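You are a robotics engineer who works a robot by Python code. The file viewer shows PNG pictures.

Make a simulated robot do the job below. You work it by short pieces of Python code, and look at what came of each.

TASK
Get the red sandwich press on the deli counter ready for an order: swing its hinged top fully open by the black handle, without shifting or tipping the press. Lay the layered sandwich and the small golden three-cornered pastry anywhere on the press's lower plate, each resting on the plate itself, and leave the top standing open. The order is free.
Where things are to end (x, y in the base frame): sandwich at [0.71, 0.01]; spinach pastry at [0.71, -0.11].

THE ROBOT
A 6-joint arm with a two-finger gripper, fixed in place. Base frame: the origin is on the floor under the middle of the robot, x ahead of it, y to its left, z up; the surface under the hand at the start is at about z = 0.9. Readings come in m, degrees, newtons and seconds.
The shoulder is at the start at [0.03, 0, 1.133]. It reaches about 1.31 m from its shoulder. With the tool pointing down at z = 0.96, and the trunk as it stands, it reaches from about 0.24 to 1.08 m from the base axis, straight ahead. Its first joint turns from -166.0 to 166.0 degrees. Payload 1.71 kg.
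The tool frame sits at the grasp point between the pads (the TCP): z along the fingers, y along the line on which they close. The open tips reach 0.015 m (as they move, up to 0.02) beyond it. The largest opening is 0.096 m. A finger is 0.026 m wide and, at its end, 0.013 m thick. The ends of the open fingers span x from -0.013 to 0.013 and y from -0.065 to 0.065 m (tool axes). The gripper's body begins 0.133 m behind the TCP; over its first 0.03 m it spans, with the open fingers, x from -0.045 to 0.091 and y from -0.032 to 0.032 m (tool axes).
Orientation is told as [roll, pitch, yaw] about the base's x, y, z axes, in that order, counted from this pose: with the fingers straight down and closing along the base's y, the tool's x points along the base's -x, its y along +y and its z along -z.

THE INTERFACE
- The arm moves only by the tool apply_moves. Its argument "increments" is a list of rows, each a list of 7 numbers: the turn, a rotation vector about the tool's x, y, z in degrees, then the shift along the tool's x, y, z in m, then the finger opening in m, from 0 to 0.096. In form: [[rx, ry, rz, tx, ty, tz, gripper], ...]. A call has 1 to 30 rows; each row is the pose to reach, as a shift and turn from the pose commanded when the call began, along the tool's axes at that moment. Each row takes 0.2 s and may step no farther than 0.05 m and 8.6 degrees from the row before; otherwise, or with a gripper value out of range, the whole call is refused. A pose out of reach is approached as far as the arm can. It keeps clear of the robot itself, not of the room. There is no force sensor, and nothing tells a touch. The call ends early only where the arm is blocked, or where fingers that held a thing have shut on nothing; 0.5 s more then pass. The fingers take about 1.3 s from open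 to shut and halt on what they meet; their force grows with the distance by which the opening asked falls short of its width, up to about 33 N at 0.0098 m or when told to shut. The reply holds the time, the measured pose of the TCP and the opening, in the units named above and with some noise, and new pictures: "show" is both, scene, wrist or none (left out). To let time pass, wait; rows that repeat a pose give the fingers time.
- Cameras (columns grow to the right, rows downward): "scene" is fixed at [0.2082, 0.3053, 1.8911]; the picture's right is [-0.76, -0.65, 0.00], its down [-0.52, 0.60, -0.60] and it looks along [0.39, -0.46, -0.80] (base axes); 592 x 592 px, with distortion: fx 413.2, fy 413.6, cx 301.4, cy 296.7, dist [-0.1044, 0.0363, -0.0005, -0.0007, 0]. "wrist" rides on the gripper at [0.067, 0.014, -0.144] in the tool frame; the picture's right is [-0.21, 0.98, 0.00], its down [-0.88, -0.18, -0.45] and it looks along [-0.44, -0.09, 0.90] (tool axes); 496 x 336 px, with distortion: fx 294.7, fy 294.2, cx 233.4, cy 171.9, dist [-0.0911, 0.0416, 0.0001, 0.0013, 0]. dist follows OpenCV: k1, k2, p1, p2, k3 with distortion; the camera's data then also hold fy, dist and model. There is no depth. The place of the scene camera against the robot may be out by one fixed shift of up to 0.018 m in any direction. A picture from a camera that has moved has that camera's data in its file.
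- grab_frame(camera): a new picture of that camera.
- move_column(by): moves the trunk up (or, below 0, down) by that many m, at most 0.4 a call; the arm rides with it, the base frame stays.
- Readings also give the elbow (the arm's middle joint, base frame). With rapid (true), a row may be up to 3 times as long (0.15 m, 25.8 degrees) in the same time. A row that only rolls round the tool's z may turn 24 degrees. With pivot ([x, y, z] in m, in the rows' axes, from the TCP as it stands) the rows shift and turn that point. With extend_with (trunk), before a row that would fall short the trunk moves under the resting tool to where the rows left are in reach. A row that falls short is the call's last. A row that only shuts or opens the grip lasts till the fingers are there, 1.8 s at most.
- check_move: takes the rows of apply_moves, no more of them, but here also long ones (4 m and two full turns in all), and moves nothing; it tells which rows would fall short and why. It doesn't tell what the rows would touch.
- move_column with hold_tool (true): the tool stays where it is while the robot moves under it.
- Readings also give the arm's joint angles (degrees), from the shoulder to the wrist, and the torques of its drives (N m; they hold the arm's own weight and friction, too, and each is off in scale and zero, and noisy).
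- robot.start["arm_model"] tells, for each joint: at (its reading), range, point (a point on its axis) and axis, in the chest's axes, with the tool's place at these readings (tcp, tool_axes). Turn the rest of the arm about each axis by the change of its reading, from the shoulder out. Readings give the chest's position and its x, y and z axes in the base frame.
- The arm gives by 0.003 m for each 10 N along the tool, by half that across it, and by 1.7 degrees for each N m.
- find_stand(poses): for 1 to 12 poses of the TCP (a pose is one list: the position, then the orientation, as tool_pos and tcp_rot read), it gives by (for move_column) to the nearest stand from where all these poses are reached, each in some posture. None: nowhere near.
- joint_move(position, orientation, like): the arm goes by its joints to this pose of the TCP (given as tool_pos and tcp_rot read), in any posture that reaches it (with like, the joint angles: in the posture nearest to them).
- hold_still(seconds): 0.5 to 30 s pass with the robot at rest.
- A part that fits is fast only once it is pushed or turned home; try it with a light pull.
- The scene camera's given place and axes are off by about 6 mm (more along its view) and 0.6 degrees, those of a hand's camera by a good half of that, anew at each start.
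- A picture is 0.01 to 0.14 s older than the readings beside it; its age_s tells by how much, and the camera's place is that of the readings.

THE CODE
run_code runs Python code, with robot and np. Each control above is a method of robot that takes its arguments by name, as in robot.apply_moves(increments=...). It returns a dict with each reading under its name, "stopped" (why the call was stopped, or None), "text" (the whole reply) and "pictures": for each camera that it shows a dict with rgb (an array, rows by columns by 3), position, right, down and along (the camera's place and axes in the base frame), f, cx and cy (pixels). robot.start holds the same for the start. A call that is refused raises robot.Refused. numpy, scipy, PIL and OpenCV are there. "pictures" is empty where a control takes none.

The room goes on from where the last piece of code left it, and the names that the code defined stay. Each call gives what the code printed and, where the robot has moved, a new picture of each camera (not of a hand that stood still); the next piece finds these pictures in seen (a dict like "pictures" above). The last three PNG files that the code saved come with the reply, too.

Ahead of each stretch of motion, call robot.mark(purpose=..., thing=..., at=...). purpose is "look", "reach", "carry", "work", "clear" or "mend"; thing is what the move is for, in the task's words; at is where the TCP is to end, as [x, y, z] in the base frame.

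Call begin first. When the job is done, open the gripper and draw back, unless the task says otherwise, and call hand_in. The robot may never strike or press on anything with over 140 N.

Request:
begin()

```text
The code runs in /workdir/runs/start0.
t: 0.0
tool_pos: [0.5808, -0.4716, 1.5032]
tcp_rot: [0.0, 0.0, -0.1]
opening: 0.0961
joint angles: [41.9, 20.3, 0.0, 69.2, 0.5, 89.3, -41.9]
joint torques: [-1.01, -29.24, -1.1, -14.52, -0.11, -0.01, 0.48]
elbow: [0.1613, -0.1169, 1.5998]
trunk travel left (down, up): [-0.3, 0.09]
chest position: [0.0188, 0.0003, 1.1323]
chest axes: [[0.9999, -0.0005, -0.0157], [0.0005, 1.0, 0.0], [0.0157, -0.0001, 0.9999]]
at 0 s; pictures: scene, wrist
```

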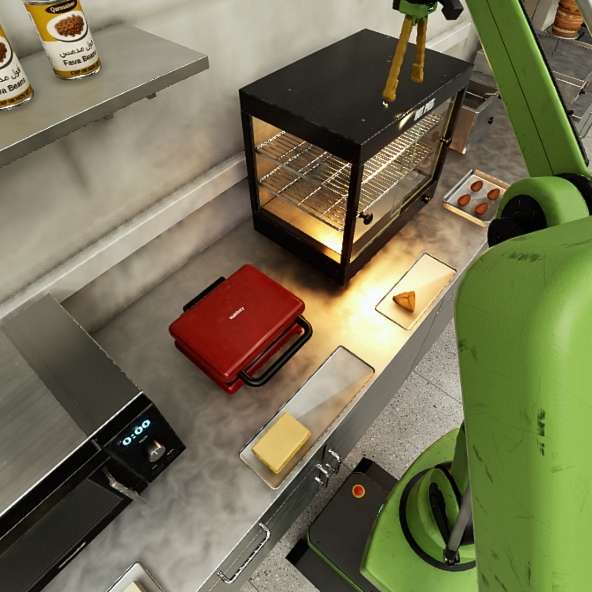

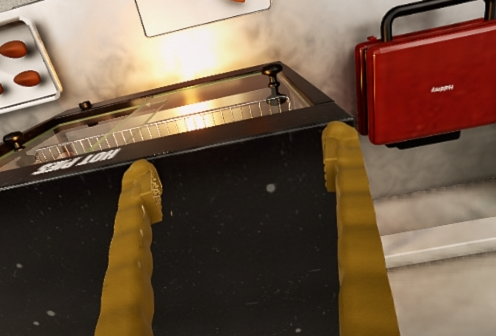

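```python
import cv2, json
from PIL import Image
s=robot.start
print(s.keys())
print(s['arm_model'])
for k,p in s['pictures'].items():
    print(k,{a:b for a,b in p.items() if a!='rgb'})
sc=s['pictures']['scene']; wr=s['pictures']['wrist']
def crop(p,box,f,name,grid=True):
    im=p['rgb'] if isinstance(p,dict) else p
    x0,y0,x1,y1=box
    c=cv2.resize(np.ascontiguousarray(im[y0:y1,x0:x1]),None,fx=f,fy=f,interpolation=cv2.INTER_CUBIC)
    if grid:
        st=10 if f>=6 else 20
        for x in range((x0//st+1)*st,x1,st):
            X=int((x-x0+.5)*f); cv2.line(c,(X,0),(X,8),(0,255,255),1); cv2.putText(c,str(x),(X-12,20),0,.35,(0,255,255),1)
            for y in range((y0//st+1)*st,y1,st):
                Y=int((y-y0+.5)*f); cv2.circle(c,(X,Y),1,(0,255,255),-1)
        for y in range((y0//st+1)*st,y1,st):
            Y=int((y-y0+.5)*f); cv2.line(c,(0,Y),(8,Y),(0,255,255),1); cv2.putText(c,str(y),(10,Y+4),0,.35,(0,255,255),1)
    Image.fromarray(c).save(name)
crop(sc,(155,250,325,405),6,'a.png')
crop(sc,(230,235,470,500),4,'b.png')
crop(wr,(340,0,496,165),6,'c.png')
```

```text
dict_keys(['stopped', 'text', 't', 'tool_pos', 'tcp_rot', 'opening', 'joint angles', 'joint torques', 'elbow', 'trunk travel left (down, up)', 'chest position', 'chest axes', 'pictures', 'arm_model'])
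{'at': [41.93, 20.31, 0.0, 69.22, 0.52, 89.34, -41.9], 'range': [[-164.0, 164.0], [-52.0, 84.0], [0.0, 0.0], [28.0, 167.0], [-164.0, 164.0], [-115.0, 115.0], [-172.0, 172.0]], 'point': [[0.015, 0.0, -0.1774], [0.0122, 0.0001, 0.0006], [0.0487, -0.0347, 0.1416], [0.1338, -0.1157, 0.4708], [0.4517, -0.4035, 0.6392], [0.5261, -0.4703, 0.6404], [0.5281, -0.4704, 0.5754]], 'axis': [[0.0157, 0.0, -0.9999], [0.0, 0.0, 0.0], [0.0, 0.0, 0.0], [0.0, 0.0, 0.0], [0.7439, -0.6682, 0.0117], [0.6679, 0.744, 0.0194], [0.0303, -0.001, -0.9996]], 'slides': [False, False, False, False, False, False, False], 'tcp': [0.5337, -0.4706, 0.3885], 'tool_axes': [[-0.9995, 0.0006, -0.0303], [0.0006, 1.0, -0.001], [0.0303, -0.001, -0.9996]]}
scene {'position': array([0.2082, 0.3053, 1.8911]), 'right': array([-0.7561, -0.6545,  0.    ]), 'down': array([-0.5221,  0.6031, -0.6031]), 'along': array([ 0.3947, -0.456 , -0.7977]), 'f': 413.2, 'cx': 301.4, 'cy': 296.7, 'fy': 413.6, 'dist': array([-0.1044,  0.0363, -0.0005, -0.0007,  0.    ]), 'model': 'radial', 'age_s': 0.127}
wrist {'position': array([ 0.5132, -0.4579,  1.6479]), 'right': array([0.206 , 0.9785, 0.    ]), 'down': array([ 0.8775, -0.1848,  0.4426]), 'along': array([ 0.4332, -0.0911, -0.8967]), 'f': 294.7, 'cx': 233.4, 'cy': 171.9, 'fy': 294.2, 'dist': array([-0.0911,  0.0416,  0.0001,  0.0013,  0.    ]), 'model': 'radial', 'age_s': 0.124}
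at 0 s; pictures: a.png, b.png, c.png
```

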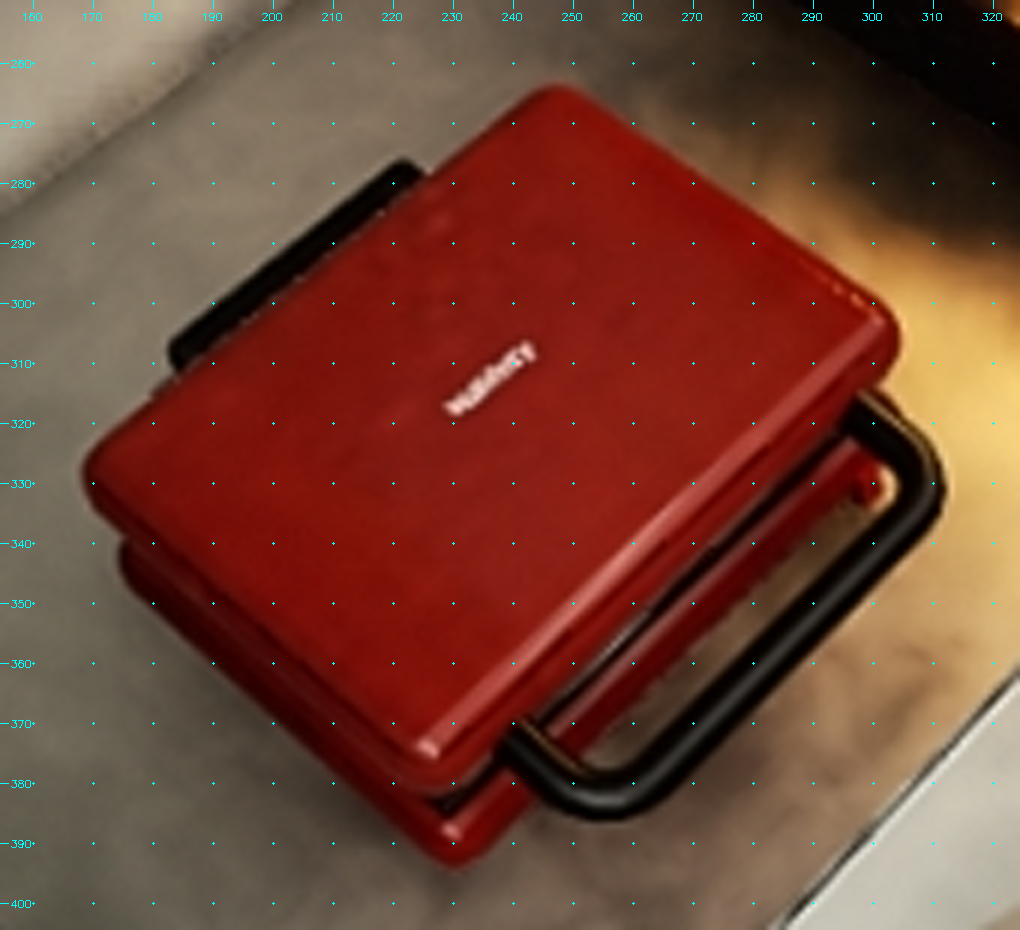

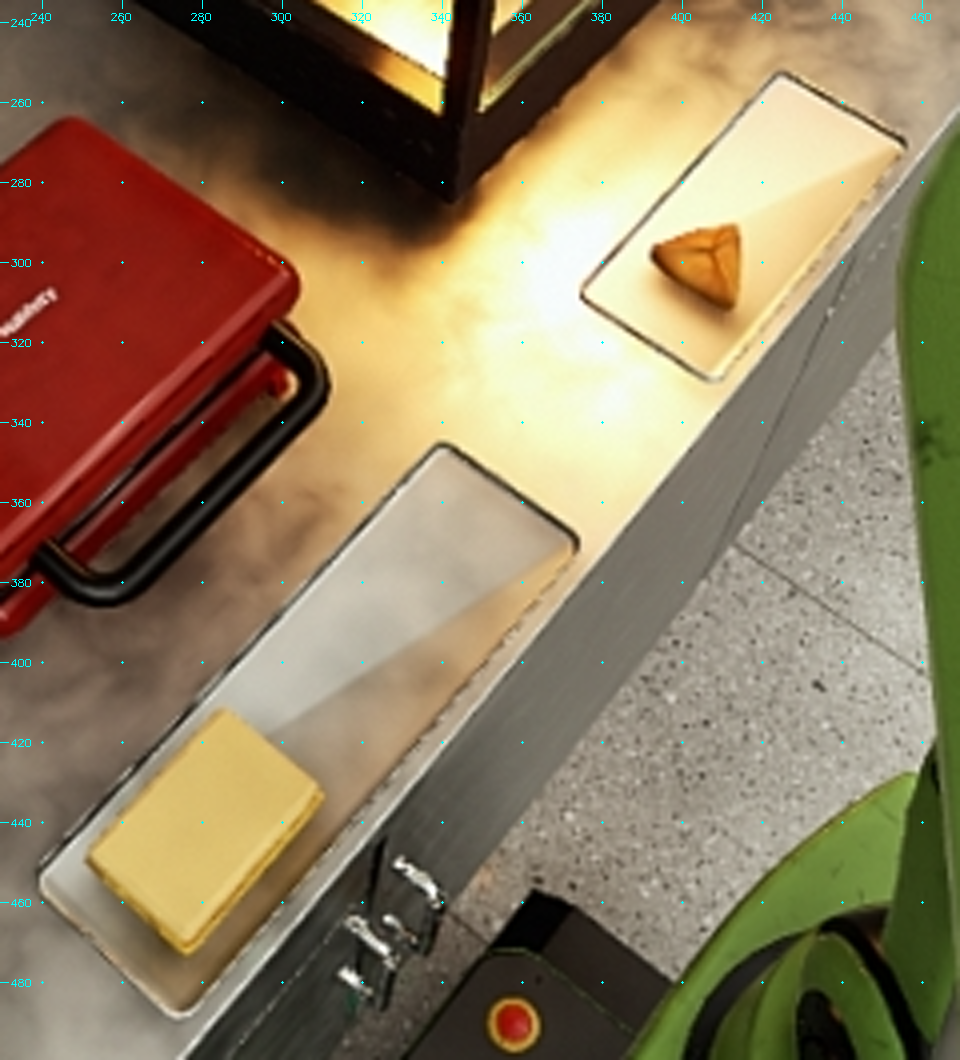

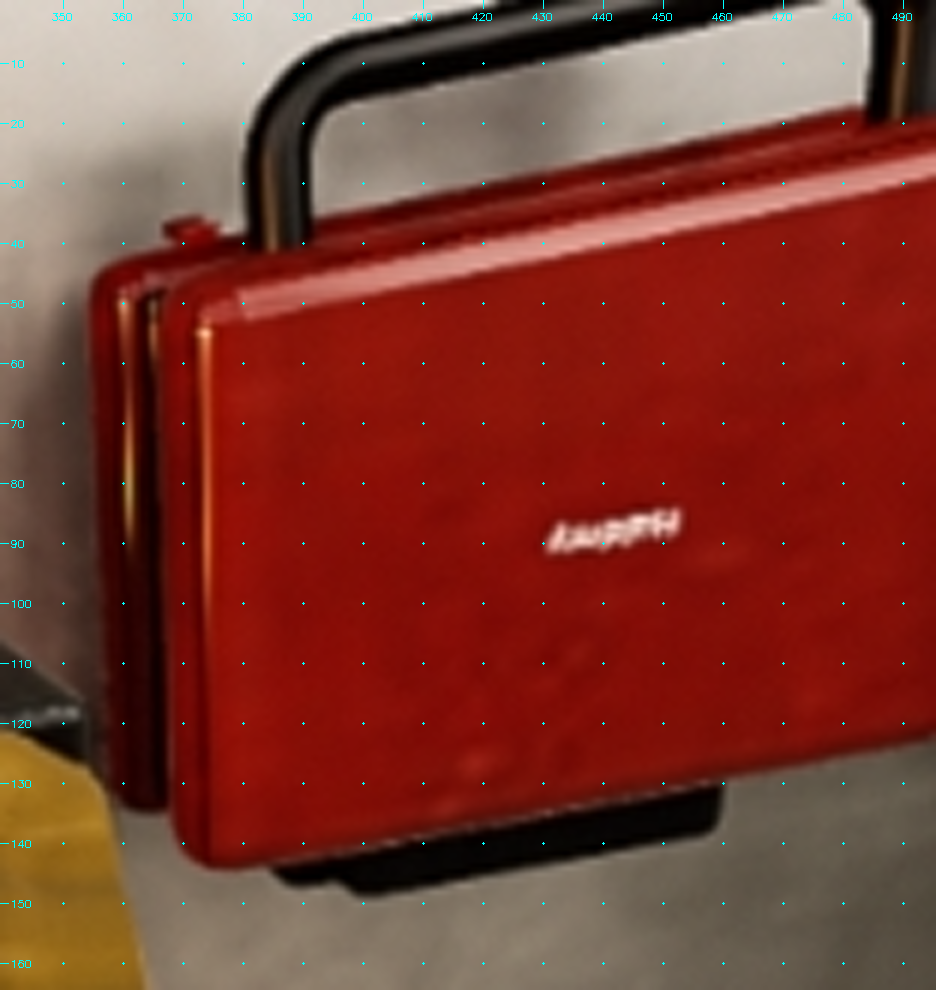

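```python
from scipy.spatial.transform import Rotation as Rot
np.set_printoptions(precision=4,suppress=True,linewidth=150)
def K(p): return np.array([[p['f'],0,p['cx']],[0,p.get('fy',p['f']),p['cy']],[0,0,1.]])
def Rc(p): return np.array([p['right'],p['down'],p['along']]).T
def ray(p,uv):
    n=cv2.undistortPointsIter(np.array([[uv]],float),K(p),np.array(p['dist'],float),None,None,(3,50,1e-9))[0,0]
    d=Rc(p)@np.array([n[0],n[1],1]); return np.array(p['position'],float),d/np.linalg.norm(d)
def onz(p,uv,z):
    o,d=ray(p,uv); return o+d*(z-o[2])/d[2]
def proj(p,X):
    X=np.atleast_2d(X).astype(float); c=(X-p['position'])@Rc(p)
    return cv2.projectPoints(c,np.zeros(3),np.zeros(3),K(p),np.array(p['dist'],float))[0][:,0]
def tri(*obs):
    A=np.zeros((3,3));b=np.zeros(3);rs=[]
    for p,uv in obs:
        o,d=ray(p,uv);M=np.eye(3)-np.outer(d,d);A+=M;b+=M@o;rs.append((o,M))
    X=np.linalg.solve(A,b); return X,[round(float(np.linalg.norm(M@(X-o))),4) for o,M in rs]
print('logo',tri((sc,(236.3,312.5)),(wr,(441.8,88))))
print('knob',tri((sc,(299.5,331)),(wr,(371,37.5))))
print('top corner',tri((sc,(300.5,302.5)),(wr,(373.7,53))))
print('handle root R',tri((sc,(297,317.5)),(wr,(386,41))))
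print('handle bend R',tri((sc,(308,330.5)),(wr,(390,14))))
print('hinge R',tri((sc,(222,277)),(wr,(400,147))))
print('hinge L',tri((sc,(183.5,307.5)),(wr,(458,137))))
for n,uv in dict(tray2a=(375,308),tray2b=(425,252),tray2c=(456,270),tray2d=(408,330),tray1a=(340,345),tray1b=(375,371),tray1c=(274,490),tray1d=(239,454),cab=(343,286)).items(): print(n,onz(sc,uv,.905))
print('tray2 wr',onz(wr,(270,8),.905),onz(wr,(146,37),.905))
print(tri((sc,(375,308)),(wr,(270,8))),tri((sc,(425,252)),(wr,(146,37))))
for uv in [(285,411),(310.5,433),(276,469),(251,448)]: print('sand',onz(sc,uv,.935))
for uv in [(392,298),(413.5,290.5),(412,311)]: print('past',onz(sc,uv,.915))
crop(sc,(220,10,490,300),3,'a.png')
crop(wr,(100,0,370,170),4,'b.png')
```

```text
logo (array([ 0.7175, -0.0416,  1.0283]), [0.0089, 0.0089])
knob (array([ 0.599 , -0.1519,  0.9336]), [0.0098, 0.0098])
top corner (array([ 0.6212, -0.1813,  1.0145]), [0.0096, 0.0096])
handle root R (array([ 0.6045, -0.148 ,  0.9979]), [0.0095, 0.0095])
handle bend R (array([ 0.5561, -0.1382,  0.9959]), [0.0113, 0.0113])
hinge R (array([ 0.8548, -0.1113,  0.9968]), [0.0091, 0.0091])
hinge L (array([0.8548, 0.0291, 0.9989]), [0.0079, 0.0079])
tray2a [ 0.5051 -0.3686  0.905 ]
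tray2b [ 0.5087 -0.6646  0.905 ]
tray2c [ 0.3923 -0.6626  0.905 ]
tray2d [ 0.3895 -0.367   0.905 ]
tray1a [ 0.5066 -0.202   0.905 ]
tray1b [ 0.3871 -0.1996  0.905 ]
tray1c [0.3862 0.1935 0.905 ]
tray1d [0.5034 0.1886 0.905 ]
cab [ 0.6268 -0.3725  0.905 ]
tray2 wr [ 0.4856 -0.3681  0.905 ] [ 0.4847 -0.6612  0.905 ]
(array([ 0.4942, -0.3658,  0.9141]), [0.0089, 0.0089]) (array([ 0.4943, -0.6511,  0.9246]), [0.01, 0.01])
sand [0.4848 0.0462 0.935 ]
sand [0.4032 0.0473 0.935 ]
sand [0.4081 0.1609 0.935 ]
sand [0.4835 0.1641 0.935 ]
past [ 0.4845 -0.4251  0.915 ]
past [ 0.4505 -0.492   0.915 ]
past [ 0.4138 -0.4238  0.915 ]
at 0 s; pictures: a.png, b.png
```

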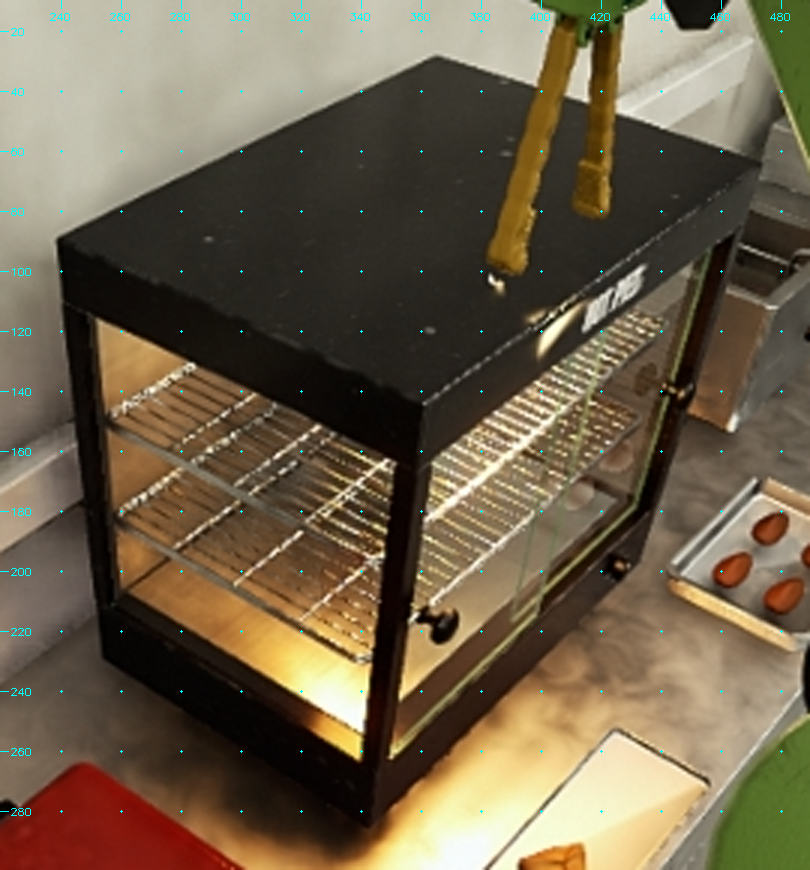

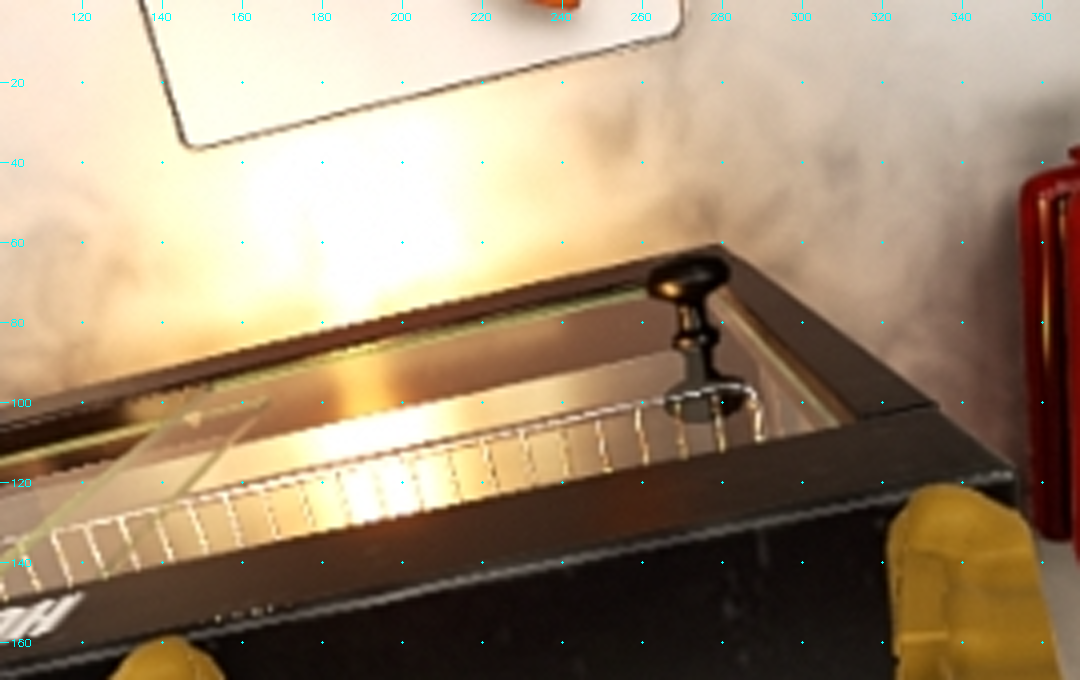

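```python
R0=np.diag([-1.,1,-1])
def Rm(rpy): return Rot.from_euler('xyz',rpy,degrees=True).as_matrix()@R0
def rpy(R): return Rot.from_matrix(R@R0.T).as_euler('xyz',degrees=True)
P=np.array(s['tool_pos']);R=Rm(s['tcp_rot'])
tips=[P+R@np.array([0,y,.015]) for y in (.056,-.056)]
print(proj(sc,tips),proj(wr,tips))
print('cab top corner',tri((sc,(361,144.5)),(wr,(353,118))))
print('cab bot corner',tri((sc,(343,286)),(wr,(279,60.5))))
print('knob',tri((sc,(368,218)),(wr,(271.5,68.5))))
for uv in [(239,89),(365,28),(474,64)]: print(onz(sc,uv,1.32))
for z in (1.4,1.45,1.5,1.55): print('shelf',z,onz(sc,(208,57),z),onz(sc,(0,150),z),onz(sc,(125,23),z))
print('wall',onz(sc,(92,335),.9),onz(sc,(250,216),.9))
print('mw bottom',onz(sc,(186,447),.91))
for z in (1.15,1.2): print('mw',onz(sc,(143,393),z),onz(sc,(49,293),z))
crop(sc,(360,0,480,120),8,'a.png')
crop(wr,(0,0,496,336),2,'b.png')
crop(sc,(0,0,296,400),3,'c.png')
```

```text
[[397.1283 101.646 ]
 [425.2086  82.9796]] [[329.2038 138.9154]
 [144.7328 174.2358]]
cab top corner (array([ 0.613 , -0.3654,  1.3955]), [0.0082, 0.0082])
cab bot corner (array([ 0.61  , -0.3636,  0.9215]), [0.0099, 0.0099])
knob (array([ 0.589 , -0.4083,  1.1745]), [0.0098, 0.0098])
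[ 1.1247 -0.4758  1.32  ]
[ 1.1284 -1.1188  1.32  ]
[ 0.6874 -1.1128  1.32  ]
shelf 1.4 [ 1.2077 -0.4454  1.4   ] [1.2175 0.1531 1.4   ] [ 1.6442 -0.4551  1.4   ]
shelf 1.45 [ 1.1059 -0.369   1.45  ] [1.1147 0.1686 1.45  ] [ 1.498  -0.3777  1.45  ]
shelf 1.5 [ 1.0042 -0.2926  1.5   ] [1.012  0.1841 1.5   ] [ 1.3518 -0.3002  1.5   ]
shelf 1.55 [ 0.9024 -0.2161  1.55  ] [0.9092 0.1996 1.55  ] [ 1.2056 -0.2228  1.55  ]
wall [1.0637 0.2377 0.9   ] [ 1.0712 -0.4131  0.9   ]
mw bottom [0.6081 0.2617 0.91  ]
mw [0.6541 0.2606 1.15  ] [1.0294 0.261  1.15  ]
mw [0.624  0.2636 1.2   ] [0.974 0.264 1.2  ]
at 0 s; pictures: a.png, b.png, c.png
```

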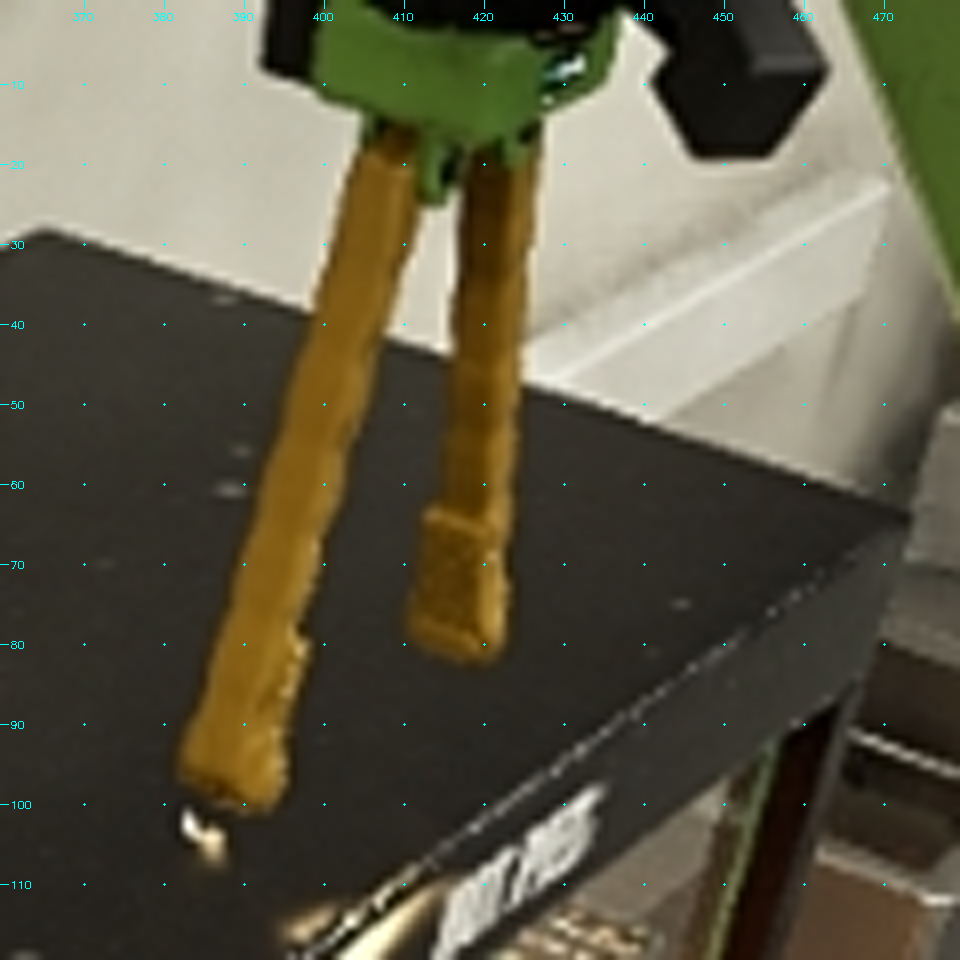

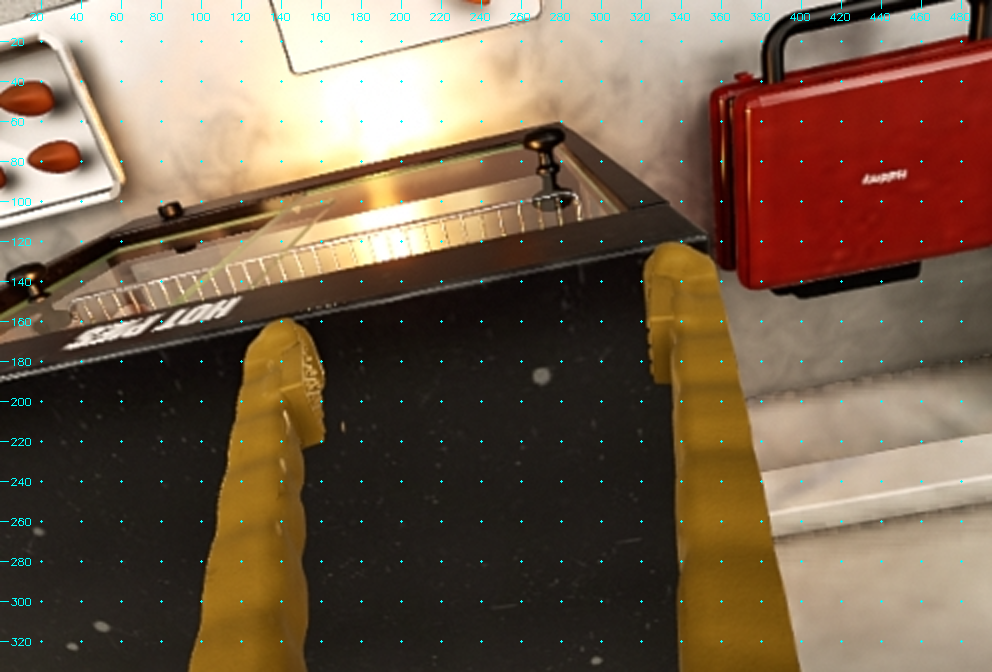

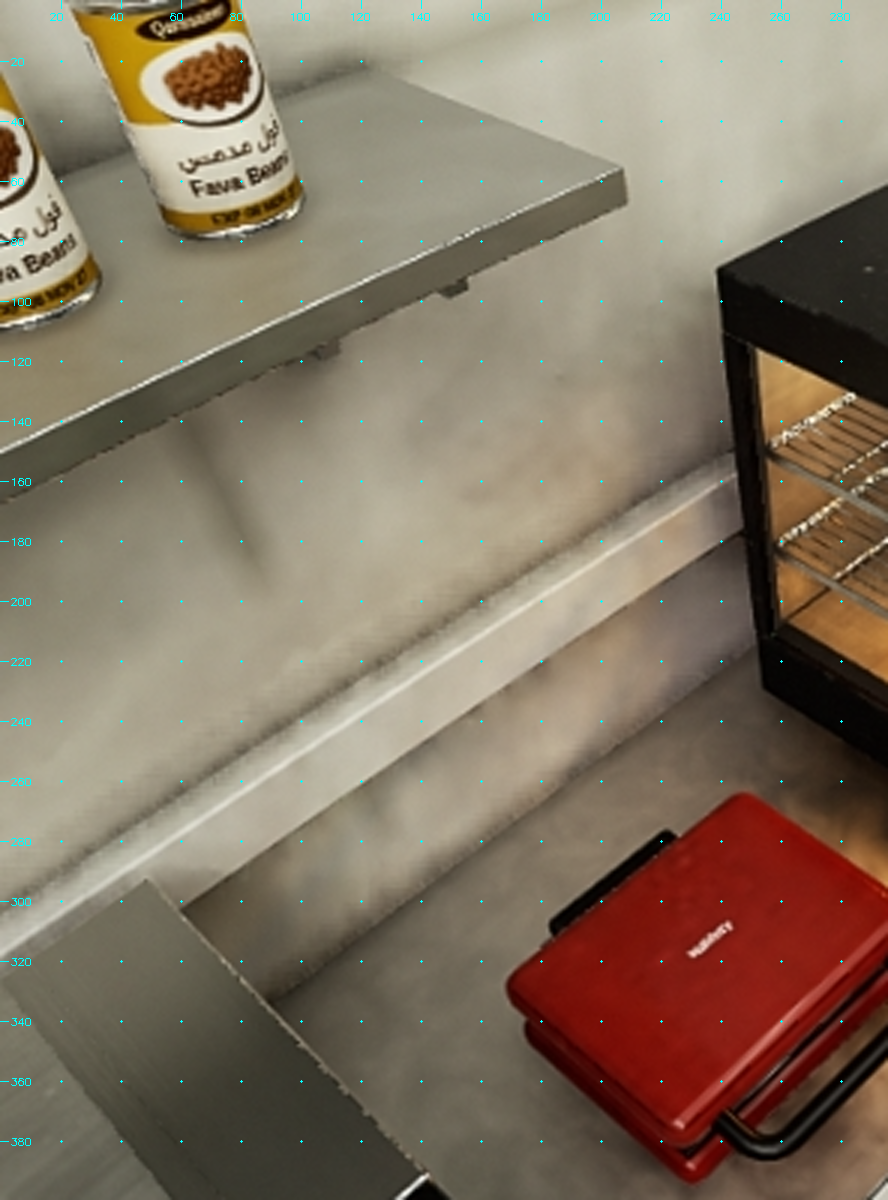

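```python
from scipy.interpolate import CubicSpline, PchipInterpolator
from scipy.spatial.transform import RotationSpline, Slerp
cmd=dict(P=np.array(s['tool_pos']),R=Rm([0,0,0]),g=.096)
def rows_of(poses,P0=None,Rb=None):
    P0=cmd['P'] if P0 is None else P0; Rb=cmd['R'] if Rb is None else Rb
    return [[*map(float,Rot.from_matrix(Rb.T@R).as_rotvec(degrees=True)),*map(float,Rb.T@(np.array(P)-P0)),float(np.clip(g,0,.096))] for P,R,g in poses]
def path(wps,v=.04,w=7.,start=None,ease=True):
    wps=[start or (cmd['P'],cmd['R'],cmd['g'])]+list(wps)
    Ps=np.array([q[0] for q in wps],float);Rs=Rot.from_matrix(np.array([q[1] for q in wps]));gs=[q[2] for q in wps]
    d=[max(np.linalg.norm(Ps[i+1]-Ps[i])/v,np.degrees((Rs[i].inv()*Rs[i+1]).magnitude())/w,.3) for i in range(len(wps)-1)]
    t=np.r_[0,np.cumsum(d)]
    fp=PchipInterpolator(t,Ps); rv=(Rs[0].inv()*Rs).as_rotvec(); fr=PchipInterpolator(t,rv)
    n=int(np.ceil(t[-1]))+(1 if ease else 0)
    while True:
        wt=np.ones(n)
        if ease and n>2: wt[0]=wt[-1]=.5
        u=np.cumsum(wt)/wt.sum()*t[-1]
        out=[(fp(x),(Rs[0]*Rot.from_rotvec(fr(x))).as_matrix(),float(np.interp(x,t,gs))) for x in u]
        al=[wps[0]]+out
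        if all(np.linalg.norm(al[i+1][0]-al[i][0])<.049 and np.degrees(Rot.from_matrix(al[i][1].T@al[i+1][1]).magnitude())<8.4 for i in range(n)): return out
        n+=1
log=[]
def go(poses,show='both'):
    r=robot.apply_moves(increments=rows_of(poses),show=show)
    print(r['text'])
    if r['stopped'] is None: cmd.update(P=np.array(poses[-1][0]),R=poses[-1][1],g=poses[-1][2])
    else: print('STOPPED',r['stopped'])
    print('cmd',cmd['P'],rpy(cmd['R']),'err',np.array(r['tool_pos'])-cmd['P'],Rot.from_matrix(Rm(r['tcp_rot'])@cmd['R'].T).as_rotvec(degrees=True))
    log.append(r); return r
def Rbar(p,a,bar=np.array([0,1.,0])):
    p,a=np.radians([p,a]); z=np.array([np.cos(p)*np.cos(a),np.cos(p)*np.sin(a),-np.sin(p)])
    y=np.cross(z,-bar);y/=np.linalg.norm(y); return np.array([np.cross(y,z),y,z]).T
def az(P): return np.degrees(np.arctan2(P[1],P[0]-.034))
B=(np.array([.505,-.25,1.38]),Rm([0,0,55]),.085)
C=(np.array([.47,-.05,1.17]),Rbar(75,-5.6),.07)
D=(np.array([.483,-.044,1.025]),Rbar(35,-5.6),.06)
pp=path([B,C,D]);print(len(pp))
print(robot.check_move(increments=rows_of(pp))['text'])
H=np.array([.83,-.05,.975]);rad=.29
arc=[]
for th in np.linspace(0,110,9):
    Pq=H+rad*np.array([-np.cos(np.radians(th+2)),0,np.sin(np.radians(th+2))]); arc.append((Pq,Rbar(35+th/110*20,az(Pq)),.02))
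print(robot.check_move(increments=rows_of(pp+arc))['text'])
```

```text
24
would fall short: row 11, 12, 13, 14, 15, 16, 17, 18, 19, 20, 21, 22, 23, 24 (row 11: the arm would meet the robot's body; short by 0.029 m and 4.0 degrees; the last pose is in reach with the trunk moved by -0.05 m; with extend_with the robot looks for a place from which the rows are in reach)
Traceback (most recent call last):
  File "code4", line 44, in <module>
    print(robot.check_move(increments=rows_of(pp+arc))['text'])
          ~~~~~~~~~~~~~~~~^^^^^^^^^^^^^^^^^^^^^^^^^^^^
Refused: the rows must be a list of 1 to 30 entries
at 0 s; pictures: scene, wrist
```

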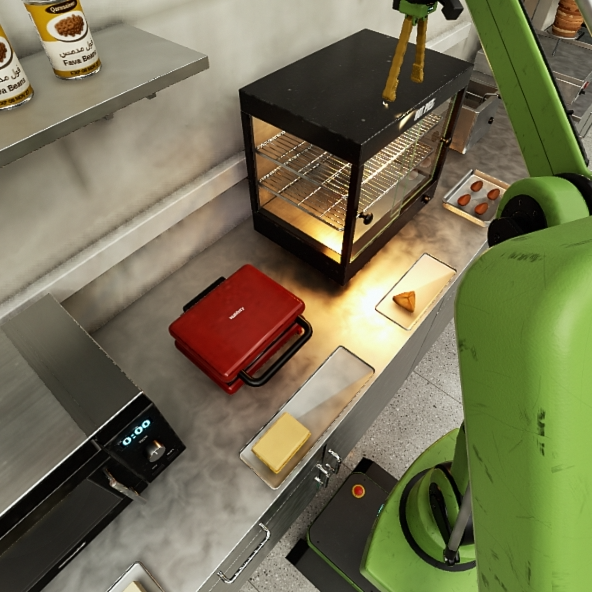

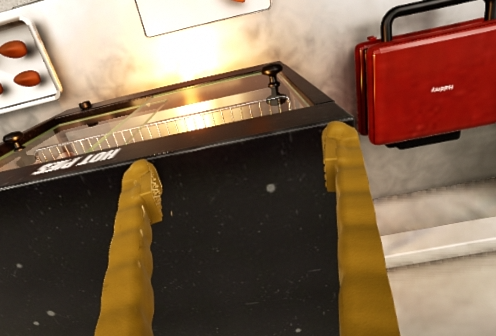

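```python
print(proj(sc,[[.03,0,1.133],s['elbow'],[.03,0,.95],[0,0,.3]]))
for i,q in enumerate(pp[7:13]): print(i+8,q[0],rpy(q[1]))
def fs(poses): 
    r=robot.find_stand(poses=[[*map(float,q[0]),*map(float,rpy(q[1]))] for q in poses]); return r['text']
print('B',fs([B]));print('C',fs([C]));print('D',fs([D]));print('arc',fs(arc))
print('all',fs([C,D]+arc))
for n,q in dict(sand=([.435,.1,.915],Rm([0,0,90])),sandup=([.435,.1,1.03],Rm([0,0,90])),past=([.44,-.45,.915],Rm([0,0,0])),pl=([.71,.01,.99],Rm([0,0,90])),pl2=([.71,-.11,.99],Rm([0,0,0]))).items(): print(n,fs([q]))
```

```text
[[496.7821 510.7835]
 [602.1063 243.9699]
 [462.3994 526.3282]
 [407.5056 559.8295]]
8 [ 0.5122 -0.2792  1.4009] [ 0.    0.   48.91]
9 [ 0.5059 -0.2539  1.3828] [ 0.      0.     54.2128]
10 [ 0.5    -0.2269  1.3629] [-0.2398 -0.0396 59.5037]
11 [ 0.494  -0.1962  1.3396] [-1.0954 -0.1263 65.1632]
12 [ 0.4881 -0.1638  1.3136] [-2.4856 -0.1632 70.891 ]
13 [ 0.4826 -0.1318  1.2859] [-4.3138 -0.0799 76.3742]
B by: 0.0
C by: 0.0
D by: -0.2
arc by: -0.1
all by: -0.2
sand by: 0.0
sandup by: 0.0
past by: 0.0
pl by: 0.0
pl2 by: 0.0
at 0 s; pictures: scene, wrist
```

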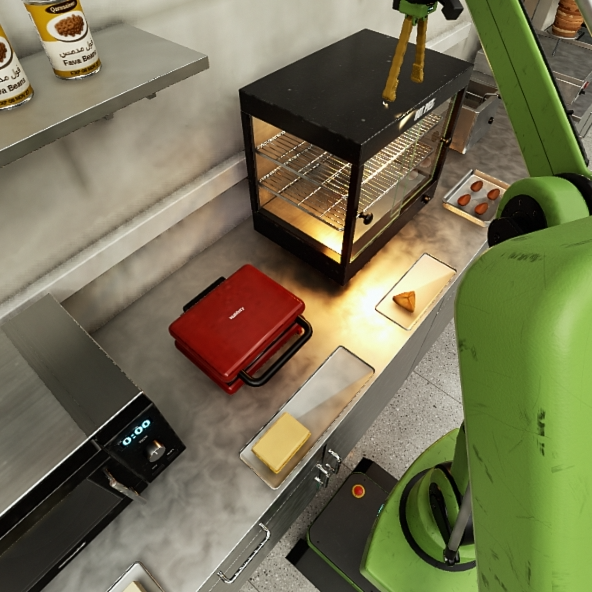

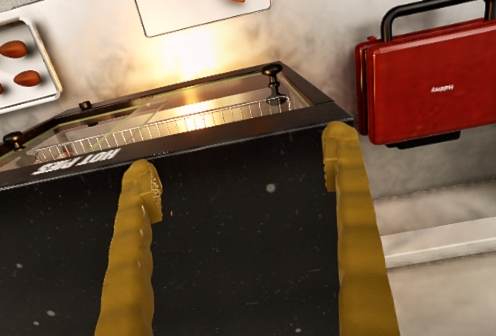

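```python
def ck(poses,P0=None,Rb=None):
    try: return robot.check_move(increments=rows_of(poses,P0,Rb))['text']
    except robot.Refused as e: return 'REF '+str(e)
P0=cmd['P']
for yaw in (30,45,60,90,-45,-90,-135):
    print('inplace',yaw,ck([(P0,Rm([0,0,yaw]),.096)]))
for yaw in (0,45,90,-45,-90):
    print('C',yaw,ck(path([(np.array([.505,-.25,1.38]),Rm([0,0,yaw*.6]),.09),(np.array([.47,-.05,1.17]),Rm([0,0,yaw]),.09)])))
```

```text
inplace 30 every row is in reach
inplace 45 every row is in reach
inplace 60 every row is in reach
inplace 90 every row is in reach
inplace -45 every row is in reach
inplace -90 every row is in reach
inplace -135 every row is in reach
C 0 would fall short: row 9, 10, 11, 12, 13, 14, 15 (row 9: the arm would meet the robot's body; short by 0.029 m and 0.0 degrees; another posture of the arm reaches the last pose; with extend_with the robot looks for a place from which the rows are in reach)
C 45 would fall short: row 9, 10, 11, 12, 13, 14, 15 (row 9: the arm would meet the robot's body; short by 0.029 m and 2.0 degrees; another posture of the arm reaches the last pose; with extend_with the robot looks for a place from which the rows are in reach)
C 90 would fall short: row 11, 12, 13, 14, 15, 16, 17 (row 11: the arm would meet the robot's body; short by 0.037 m and 5.0 degrees; another posture of the arm reaches the last pose; with extend_with the robot looks for a place from which the rows are in reach)
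C -45 would fall short: row 9, 10, 11, 12, 13, 14, 15 (row 9: the arm would meet the robot's body; short by 0.029 m and 2.0 degrees; another posture of the arm reaches the last pose; with extend_with the robot looks for a place from which the rows are in reach)
C -90 would fall short: row 11, 12, 13, 14, 15, 16, 17 (row 11: the arm would meet the robot's body; short by 0.037 m and 5.0 degrees; another posture of the arm reaches the last pose; with extend_with the robot looks for a place from which the rows are in reach)
at 0 s; pictures: scene, wrist
```

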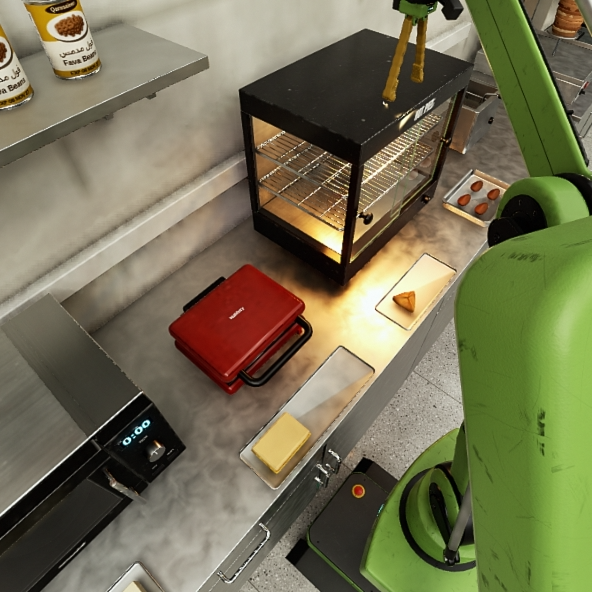

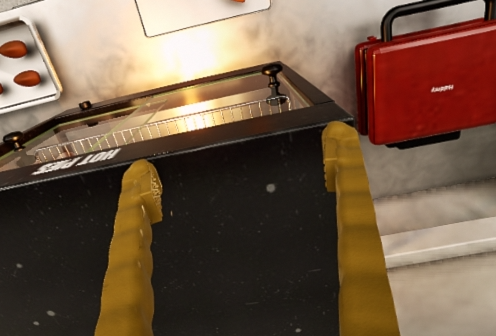

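```python
from scipy.optimize import least_squares
am=s['arm_model'];q0=np.array(am['at']);pts=np.array(am['point']);ax=np.array(am['axis'],float)
lat=np.cross(-ax[0],ax[4]);lat/=np.linalg.norm(lat);ax[1]=lat;ax[3]=lat;ax[2]=[0,0,1]
chP=np.array(s['chest position']);chR=np.array(s['chest axes'])
print('tcp chk',chP+chR@am['tcp'],chP+chR.T@am['tcp'],'elbow',chP+chR@pts[3],chP+chR.T@pts[3])
chR=chR.T
def fk(q,dz=0,full=False):
    Rr=np.eye(3);t=np.zeros(3);J=[]
    for i in range(7):
        J.append(chP+[0,0,dz]+chR@(Rr@pts[i]+t))
        Ri=Rot.from_rotvec(ax[i]/np.linalg.norm(ax[i])*np.radians(q[i]-q0[i])).as_matrix()
        t=t+Rr@(pts[i]-Ri@pts[i]);Rr=Rr@Ri
    P=chP+[0,0,dz]+chR@(Rr@am['tcp']+t);R=chR@Rr@np.array(am['tool_axes']).T
    return (P,R,J) if full else (P,R)
print(fk(q0,full=True))
idx=[0,1,3,4,5,6]
def ik(P,R,q,dz=0):
    q=np.array(q,float)
    def f(x):
        qq=q.copy();qq[idx]=x;p,r=fk(qq,dz)
        return np.r_[(p-P)*1000,Rot.from_matrix(r@R.T).as_rotvec(degrees=True)*2,(x-q[idx])*.01]
    qq=q.copy();qq[idx]=least_squares(f,q[idx]).x;return qq
q=q0
for i,p_ in enumerate(pp+arc):
    q=ik(p_[0],p_[1],q);print(i+1,p_[0],q.round(1))
```

```text
tcp chk [ 0.5466 -0.47    1.5292] [ 0.5583 -0.4706  1.5124] elbow [ 0.1453 -0.1153  1.6052] [ 0.1599 -0.1155  1.601 ]
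(array([ 0.5583, -0.4706,  1.5124]), array([[-0.9999,  0.0011,  0.0146],
       [ 0.0011,  1.    , -0.0009],
       [-0.0146, -0.001 , -1.    ]]), [array([0.031 , 0.0003, 0.9547]), array([0.031 , 0.0004, 1.1327]), array([ 0.0697, -0.0344,  1.2731]), array([ 0.1599, -0.1155,  1.601 ]), array([ 0.4803, -0.4035,  1.7643]), array([ 0.5547, -0.4703,  1.7644]), array([ 0.5556, -0.4704,  1.6994])])
1 [ 0.5753 -0.4586  1.4989] [ 40.1  20.9   0.   69.9   0.   88.7 -43.8]
2 [ 0.5647 -0.4327  1.4891] [ 39.   17.2   0.   75.8   0.   86.6 -50. ]
3 [ 0.5545 -0.4069  1.4776] [ 37.9  13.8   0.   81.2   0.   84.5 -55.8]
4 [ 0.5448 -0.3812  1.4646] [ 36.6  10.7   0.   86.3   0.   82.6 -61.3]
5 [ 0.5357 -0.3555  1.4503] [ 35.2   7.7   0.   91.2   0.   80.6 -66.3]
6 [ 0.5272 -0.33    1.4348] [ 33.6   5.    0.   95.8   0.   78.8 -71. ]
7 [ 0.5193 -0.3045  1.4183] [ 32.    2.5   0.  100.2   0.   76.9 -75.3]
8 [ 0.5122 -0.2792  1.4009] [ 30.1   0.2   0.  104.3   0.   75.  -79.1]
9 [ 0.5059 -0.2539  1.3828] [ 28.1  -1.9   0.  108.2  -0.   73.2 -82.4]
10 [ 0.5    -0.2269  1.3629] [ 25.8  -4.    0.  112.3   0.   71.  -85.4]
11 [ 0.494  -0.1962  1.3396] [ 23.   -6.4   0.  116.9   0.1  67.9 -88.2]
12 [ 0.4881 -0.1638  1.3136] [ 19.8  -8.9   0.  121.8   0.2  64.1 -90.8]
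13 [ 0.4826 -0.1318  1.2859] [ 16.4 -11.2   0.  126.7   0.3  59.8 -93. ]
14 [ 0.4778 -0.1024  1.2573] [ 13.1 -13.2   0.  131.4   0.4  54.9 -94.7]
15 [ 0.4739 -0.0777  1.2287] [ 10.2 -14.8   0.  135.8   0.5  49.6 -95.8]
16 [ 0.4712 -0.0597  1.2009] [  7.9 -15.9   0.  139.8   0.4  44.  -96.5]
17 [ 0.47   -0.0506  1.1749] [  6.8 -16.5   0.  143.4   0.4  38.2 -96.8]
18 [ 0.4701 -0.0487  1.1506] [  6.5 -16.9   0.  146.9   0.7  31.7 -97.1]
19 [ 0.4708 -0.0472  1.1267] [  6.5 -17.5   0.  150.8   1.3  23.7 -97.8]
20 [ 0.472  -0.046   1.1034] [  6.4 -18.    0.  155.2   3.1  14.  -99.5]
21 [ 0.474  -0.045   1.0804] [   6.3  -17.8    0.   159.8   20.5    2.6 -116.6]
22 [ 0.4769 -0.0444  1.0579] [  6.2 -15.9   0.  164.3  -4.8 -11.5 -90.7]
23 [ 0.4807 -0.044   1.0359] [  5.9 -11.4   0.  168.3  -1.1 -28.1 -93.1]
24 [ 0.483 -0.044  1.025] [  5.6  -7.6   0.  169.8   0.  -37.7 -93.2]
25 [ 0.5402 -0.05    0.9851] [  5.6   7.    0.  163.5   0.  -46.  -93.3]
26 [ 0.5509 -0.05    1.0537] [  5.5  -4.2   0.  160.6   0.  -29.3 -93.4]
27 [ 0.5776 -0.05    1.1178] [  5.2  -9.    0.  154.2   0.  -15.7 -93.4]
28 [ 0.6188 -0.05    1.1737] [  4.9  -8.5   0.  145.8   0.   -5.2 -93.3]
29 [ 0.6721 -0.05    1.2182] [  4.5  -4.5   0.  136.    0.    3.  -93.2]
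30 [ 0.7344 -0.05    1.2488] [  4.1   1.8   0.  125.6   0.    9.6 -93. ]
31 [ 0.8022 -0.05    1.2637] [  3.7   9.4   0.  114.9   0.   15.2 -92.9]
32 [ 0.8716 -0.05    1.262 ] [  3.4  17.8   0.  104.1   0.   20.1 -92.7]
33 [ 0.9386 -0.05    1.2439] [  3.2  26.7   0.   93.3   0.   24.5 -92.6]
at 0 s; pictures: none, as the robot has not moved
```

```python
am=dict(am);am['tcp']=chR.T@(np.array(s['tool_pos'])-chP);am['tool_axes']=(chR.T@Rm([0,0,0])).T
import re
def probe(wps,v=.04):
    pp=path(wps,v=v,w=8,ease=False)
    if len(pp)>30: pp=[pp[i] for i in np.linspace(0,len(pp)-1,30).round().astype(int)]
    t=ck(pp);q=q0;qs=[]
    for p_ in pp: q=ik(p_[0],p_[1],q);qs.append(q)
    m=re.search(r'\(row (\d+): ([^;]*)',t)
    if m:
        i=int(m.group(1))-1;print('FAIL',i+1,len(pp),m.group(2),pp[i][0],qs[i-1].round(1),qs[i].round(1), t[:t.index('(')][-40:])
    else: print('ok minj2',np.min(qs,0)[1].round(1),qs[-1].round(1))
I=Rm([0,0,0])
for tgt in ([.6,-.05,1.35],[.65,-.05,1.3],[.55,-.05,1.1],[.7,-.05,1.4],[.5,-.05,1.0]):
    probe([(np.array([.6,-.25,1.4]),I,.09),(np.array(tgt),I,.09)])
for y in (-.45,-.2,-.05,.1):
  for z in (.92,1.05,1.2):
    print(y,z,end=' ');probe([(np.array([.7,y,z]),I,.09),(np.array([.3,y,z]),I,.09)])
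```

```text
ok minj2 -1.1 [  5.1  -1.1   0.  109.9   0.   69.9  -5.1]
ok minj2 3.1 [  4.7   5.    0.  108.7   0.   64.9  -4.7]
ok minj2 -0.6 [  5.7   1.2   0.  134.6   0.   42.9  -5.7]
ok minj2 4.2 [ 4.3 10.5  0.  92.3  0.  75.9 -4.3]
ok minj2 -1.3 [  6.3   3.6   0.  144.8   0.1  30.3  -6.3]
-0.45 0.92 ok minj2 18.0 [ 61.6  18.    0.  138.8   1.9  22.3 -63.3]
-0.45 1.05 ok minj2 6.3 [ 61.6   6.3   0.  135.2   1.2  37.5 -62.5]
-0.45 1.2 ok minj2 -2.1 [ 61.6  -2.1   0.  126.6   0.9  54.6 -62. ]
-0.2 0.92 ok minj2 -1.2 [ 39.3  -1.2   0.  162.1   1.6  17.9 -40.8]
-0.2 1.05 FAIL 30 30 the arm would meet the robot's body [ 0.3  -0.2   1.05] [ 34.7 -13.    0.  153.4   0.7  38.5 -35.2] [ 39.3 -18.2   0.  157.    0.8  40.  -39.9] would fall short: row 30 
-0.2 1.2 FAIL 25 28 the arm would meet the robot's body [ 0.4368 -0.2     1.2   ] [ 25.3  -7.3   0.  131.4   0.4  54.6 -25.4] [ 27.7 -11.9   0.  135.3   0.4  55.4 -27.8] would fall short: row 25, 26, 27, 28 
-0.05 0.92 FAIL 30 30 joint 3 at its end (1 is at the shoulder) [ 0.3  -0.05  0.92] [  9.8  -4.4   0.  165.    0.3  18.  -10. ] [ 11.4 -10.    0.  169.6   0.3  19.1 -11.7] would fall short: row 30 
-0.05 1.05 FAIL 28 30 the arm would meet the robot's body [ 0.386 -0.05   1.05 ] [  6.8  -4.5   0.  146.3   0.1  36.9  -6.8] [  8.5 -15.4   0.  155.1   0.1  39.   -8.5] would fall short: row 28 
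-0.05 1.2 ok minj2 -37.4 [ 11.4 -37.4   0.  151.1   0.1  65.  -11.4]
0.1 0.92 FAIL 30 30 joint 3 at its end (1 is at the shoulder) [0.3  0.1  0.92] [-19.7  -2.9   0.  163.7  -1.1  18.   20.8] [-22.6  -7.8   0.  167.9  -1.2  18.7  23.7] would fall short: row 30 
0.1 1.05 ok minj2 -26.6 [-22.6 -26.6   0.  162.1  -0.5  43.3  23. ]
0.1 1.2 ok minj2 -35.0 [-22.6 -35.    0.  150.   -0.4  63.8  22.8]
at 0 s; pictures: scene, wrist
```

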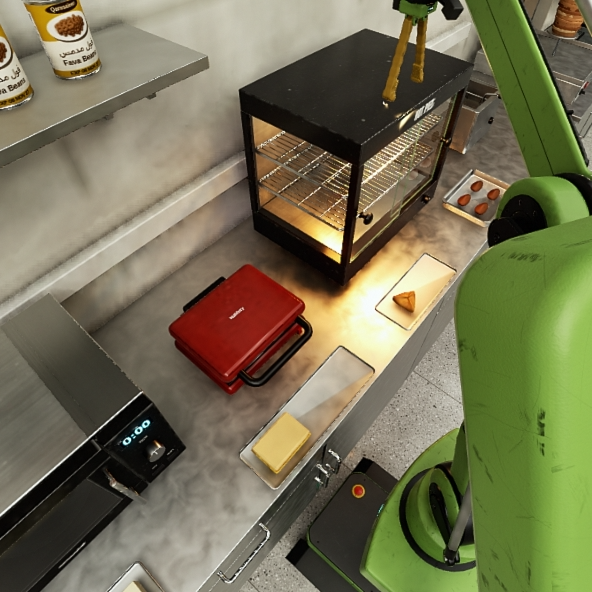

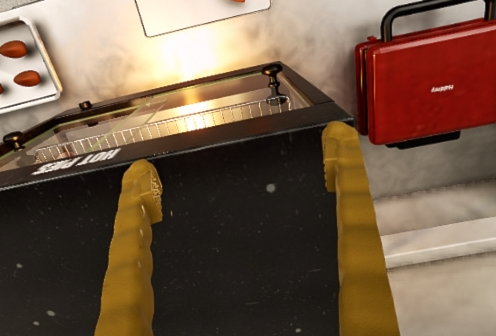

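```python
def probe2(pp,verbose=False):
    t=ck(pp);q=q0;qs=[]
    for p_ in pp: q=ik(p_[0],p_[1],q);qs.append(q)
    m=re.search(r'\(row (\d+): ([^;]*)',t)
    if m:
        i=int(m.group(1))-1;print('FAIL',i+1,len(pp),m.group(2),pp[i][0],qs[i-1].round(1),qs[i].round(1), t[:t.index('(')][18:])
    else: print(t[:30],'minj2',np.min(qs,0)[1].round(1),qs[-1].round(1))
    if verbose:
        for p_,q in zip(pp,qs): print(p_[0],q.round(1))
for y in (-.3,-.2,-.1,-.05,0,.1):
  for z in (1.05,1.2,1.3):
    print(y,z,end=' ');probe2([(np.array([.7,y,z]),I,.09)]+[(np.array([x,y,z]),I,.09) for x in np.linspace(.58,.3,29)])
```

```text
-0.3 1.05 every row is in reach minj2 -8.3 [ 50.9  -8.3   0.  149.5   1.   37.7 -51.7]
-0.3 1.2 FAIL 22 30 the arm would meet the robot's body [ 0.38 -0.3   1.2 ] [ 41.9  -9.6   0.  133.4   0.6  55.1 -42.2] [ 42.8 -10.5   0.  134.2   0.6  55.2 -43.1] row 22, 23, 24, 25, 26, 27, 28, 29, 30 
-0.3 1.3 FAIL 18 30 the arm would meet the robot's body [ 0.42 -0.3   1.3 ] [ 38.7  -8.5   0.  121.9   0.5  65.4 -38.9] [ 39.5  -9.4   0.  122.7   0.5  65.6 -39.7] row 18, 19, 20, 21, 22, 23, 24, 25, 26, 27, 28, 29, 30 
-0.2 1.05 FAIL 26 30 the arm would meet the robot's body [ 0.34 -0.2   1.05] [ 34.2 -12.4   0.  152.9   0.7  38.3 -34.7] [ 35.1 -13.5   0.  153.7   0.7  38.6 -35.6] row 26, 27, 28, 29, 30 
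-0.2 1.2 FAIL 14 30 the arm would meet the robot's body [ 0.46 -0.2   1.2 ] [ 25.7  -8.3   0.  132.3   0.4  54.7 -25.9] [ 26.3  -9.4   0.  133.2   0.4  54.9 -26.5] row 14, 15, 16, 17, 18, 19, 20, 21, 22, 23, 24, 25, 26, 27, 28, 29, 30 
-0.2 1.3 FAIL 11 30 the arm would meet the robot's body [ 0.49 -0.2   1.3 ] [ 24.2  -7.6   0.  121.1   0.3  65.2 -24.3] [ 24.7  -8.7   0.  122.    0.3  65.4 -24.8] row 11, 12, 13, 14, 15, 16, 17, 18, 19, 20, 21, 22, 23, 24, 25, 26, 27, 28, 29, 30 
-0.1 1.05 FAIL 20 30 the arm would meet the robot's body [ 0.4  -0.1   1.05] [ 15.7 -10.7   0.  151.6   0.3  37.9 -15.8] [ 16.1 -12.    0.  152.6   0.3  38.1 -16.3] row 20, 21, 22, 23, 24, 25, 26, 27, 28, 29, 30 
-0.1 1.2 FAIL 9 30 the arm would meet the robot's body [ 0.51 -0.1   1.2 ] [ 12.1  -6.5   0.  130.7   0.1  54.5 -12.1] [ 12.3  -7.6   0.  131.7   0.2  54.6 -12.4] row 9, 10, 11, 12, 13, 14, 15, 16, 17, 18, 19, 20, 21, 22, 23, 24, 25, 26, 27, 28, 29, 30 
-0.1 1.3 FAIL 6 30 the arm would meet the robot's body [ 0.54 -0.1   1.3 ] [ 11.3  -5.6   0.  119.3   0.1  65.  -11.4] [ 11.6  -6.7   0.  120.3   0.1  65.1 -11.6] row 6, 7, 8, 9, 10, 11, 12, 13, 14, 15, 16, 17, 18, 19, 20, 21, 22, 23, 24, 25, 26, 27, 28, 29, 30 
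-0.05 1.05 FAIL 19 30 the arm would meet the robot's body [ 0.41 -0.05  1.05] [  7.7 -10.8   0.  151.6   0.1  37.9  -7.7] [  7.9 -12.1   0.  152.7   0.1  38.1  -7.9] row 19, 20 
-0.05 1.2 every row is in reach minj2 -37.4 [ 11.4 -37.4   0.  151.1   0.1  65.  -11.4]
-0.05 1.3 every row is in reach minj2 -37.9 [ 11.4 -37.9   0.  141.    0.1  75.6 -11.4]
0 1.05 every row is in reach minj2 -30.3 [ -0.2 -30.3   0.  164.   -0.1  45.    0.3]
0 1.2 every row is in reach minj2 -38.2 [ -0.2 -38.2   0.  151.5  -0.1  65.4   0.3]
0 1.3 every row is in reach minj2 -38.6 [ -0.2 -38.6   0.  141.3  -0.1  76.    0.3]
0.1 1.05 every row is in reach minj2 -26.6 [-22.6 -26.6   0.  162.1  -0.5  43.3  23. ]
0.1 1.2 every row is in reach minj2 -35.0 [-22.6 -35.    0.  150.   -0.4  63.8  22.8]
0.1 1.3 every row is in reach minj2 -35.8 [-22.6 -35.8   0.  140.   -0.4  74.5  22.7]
at 0 s; pictures: scene, wrist
```

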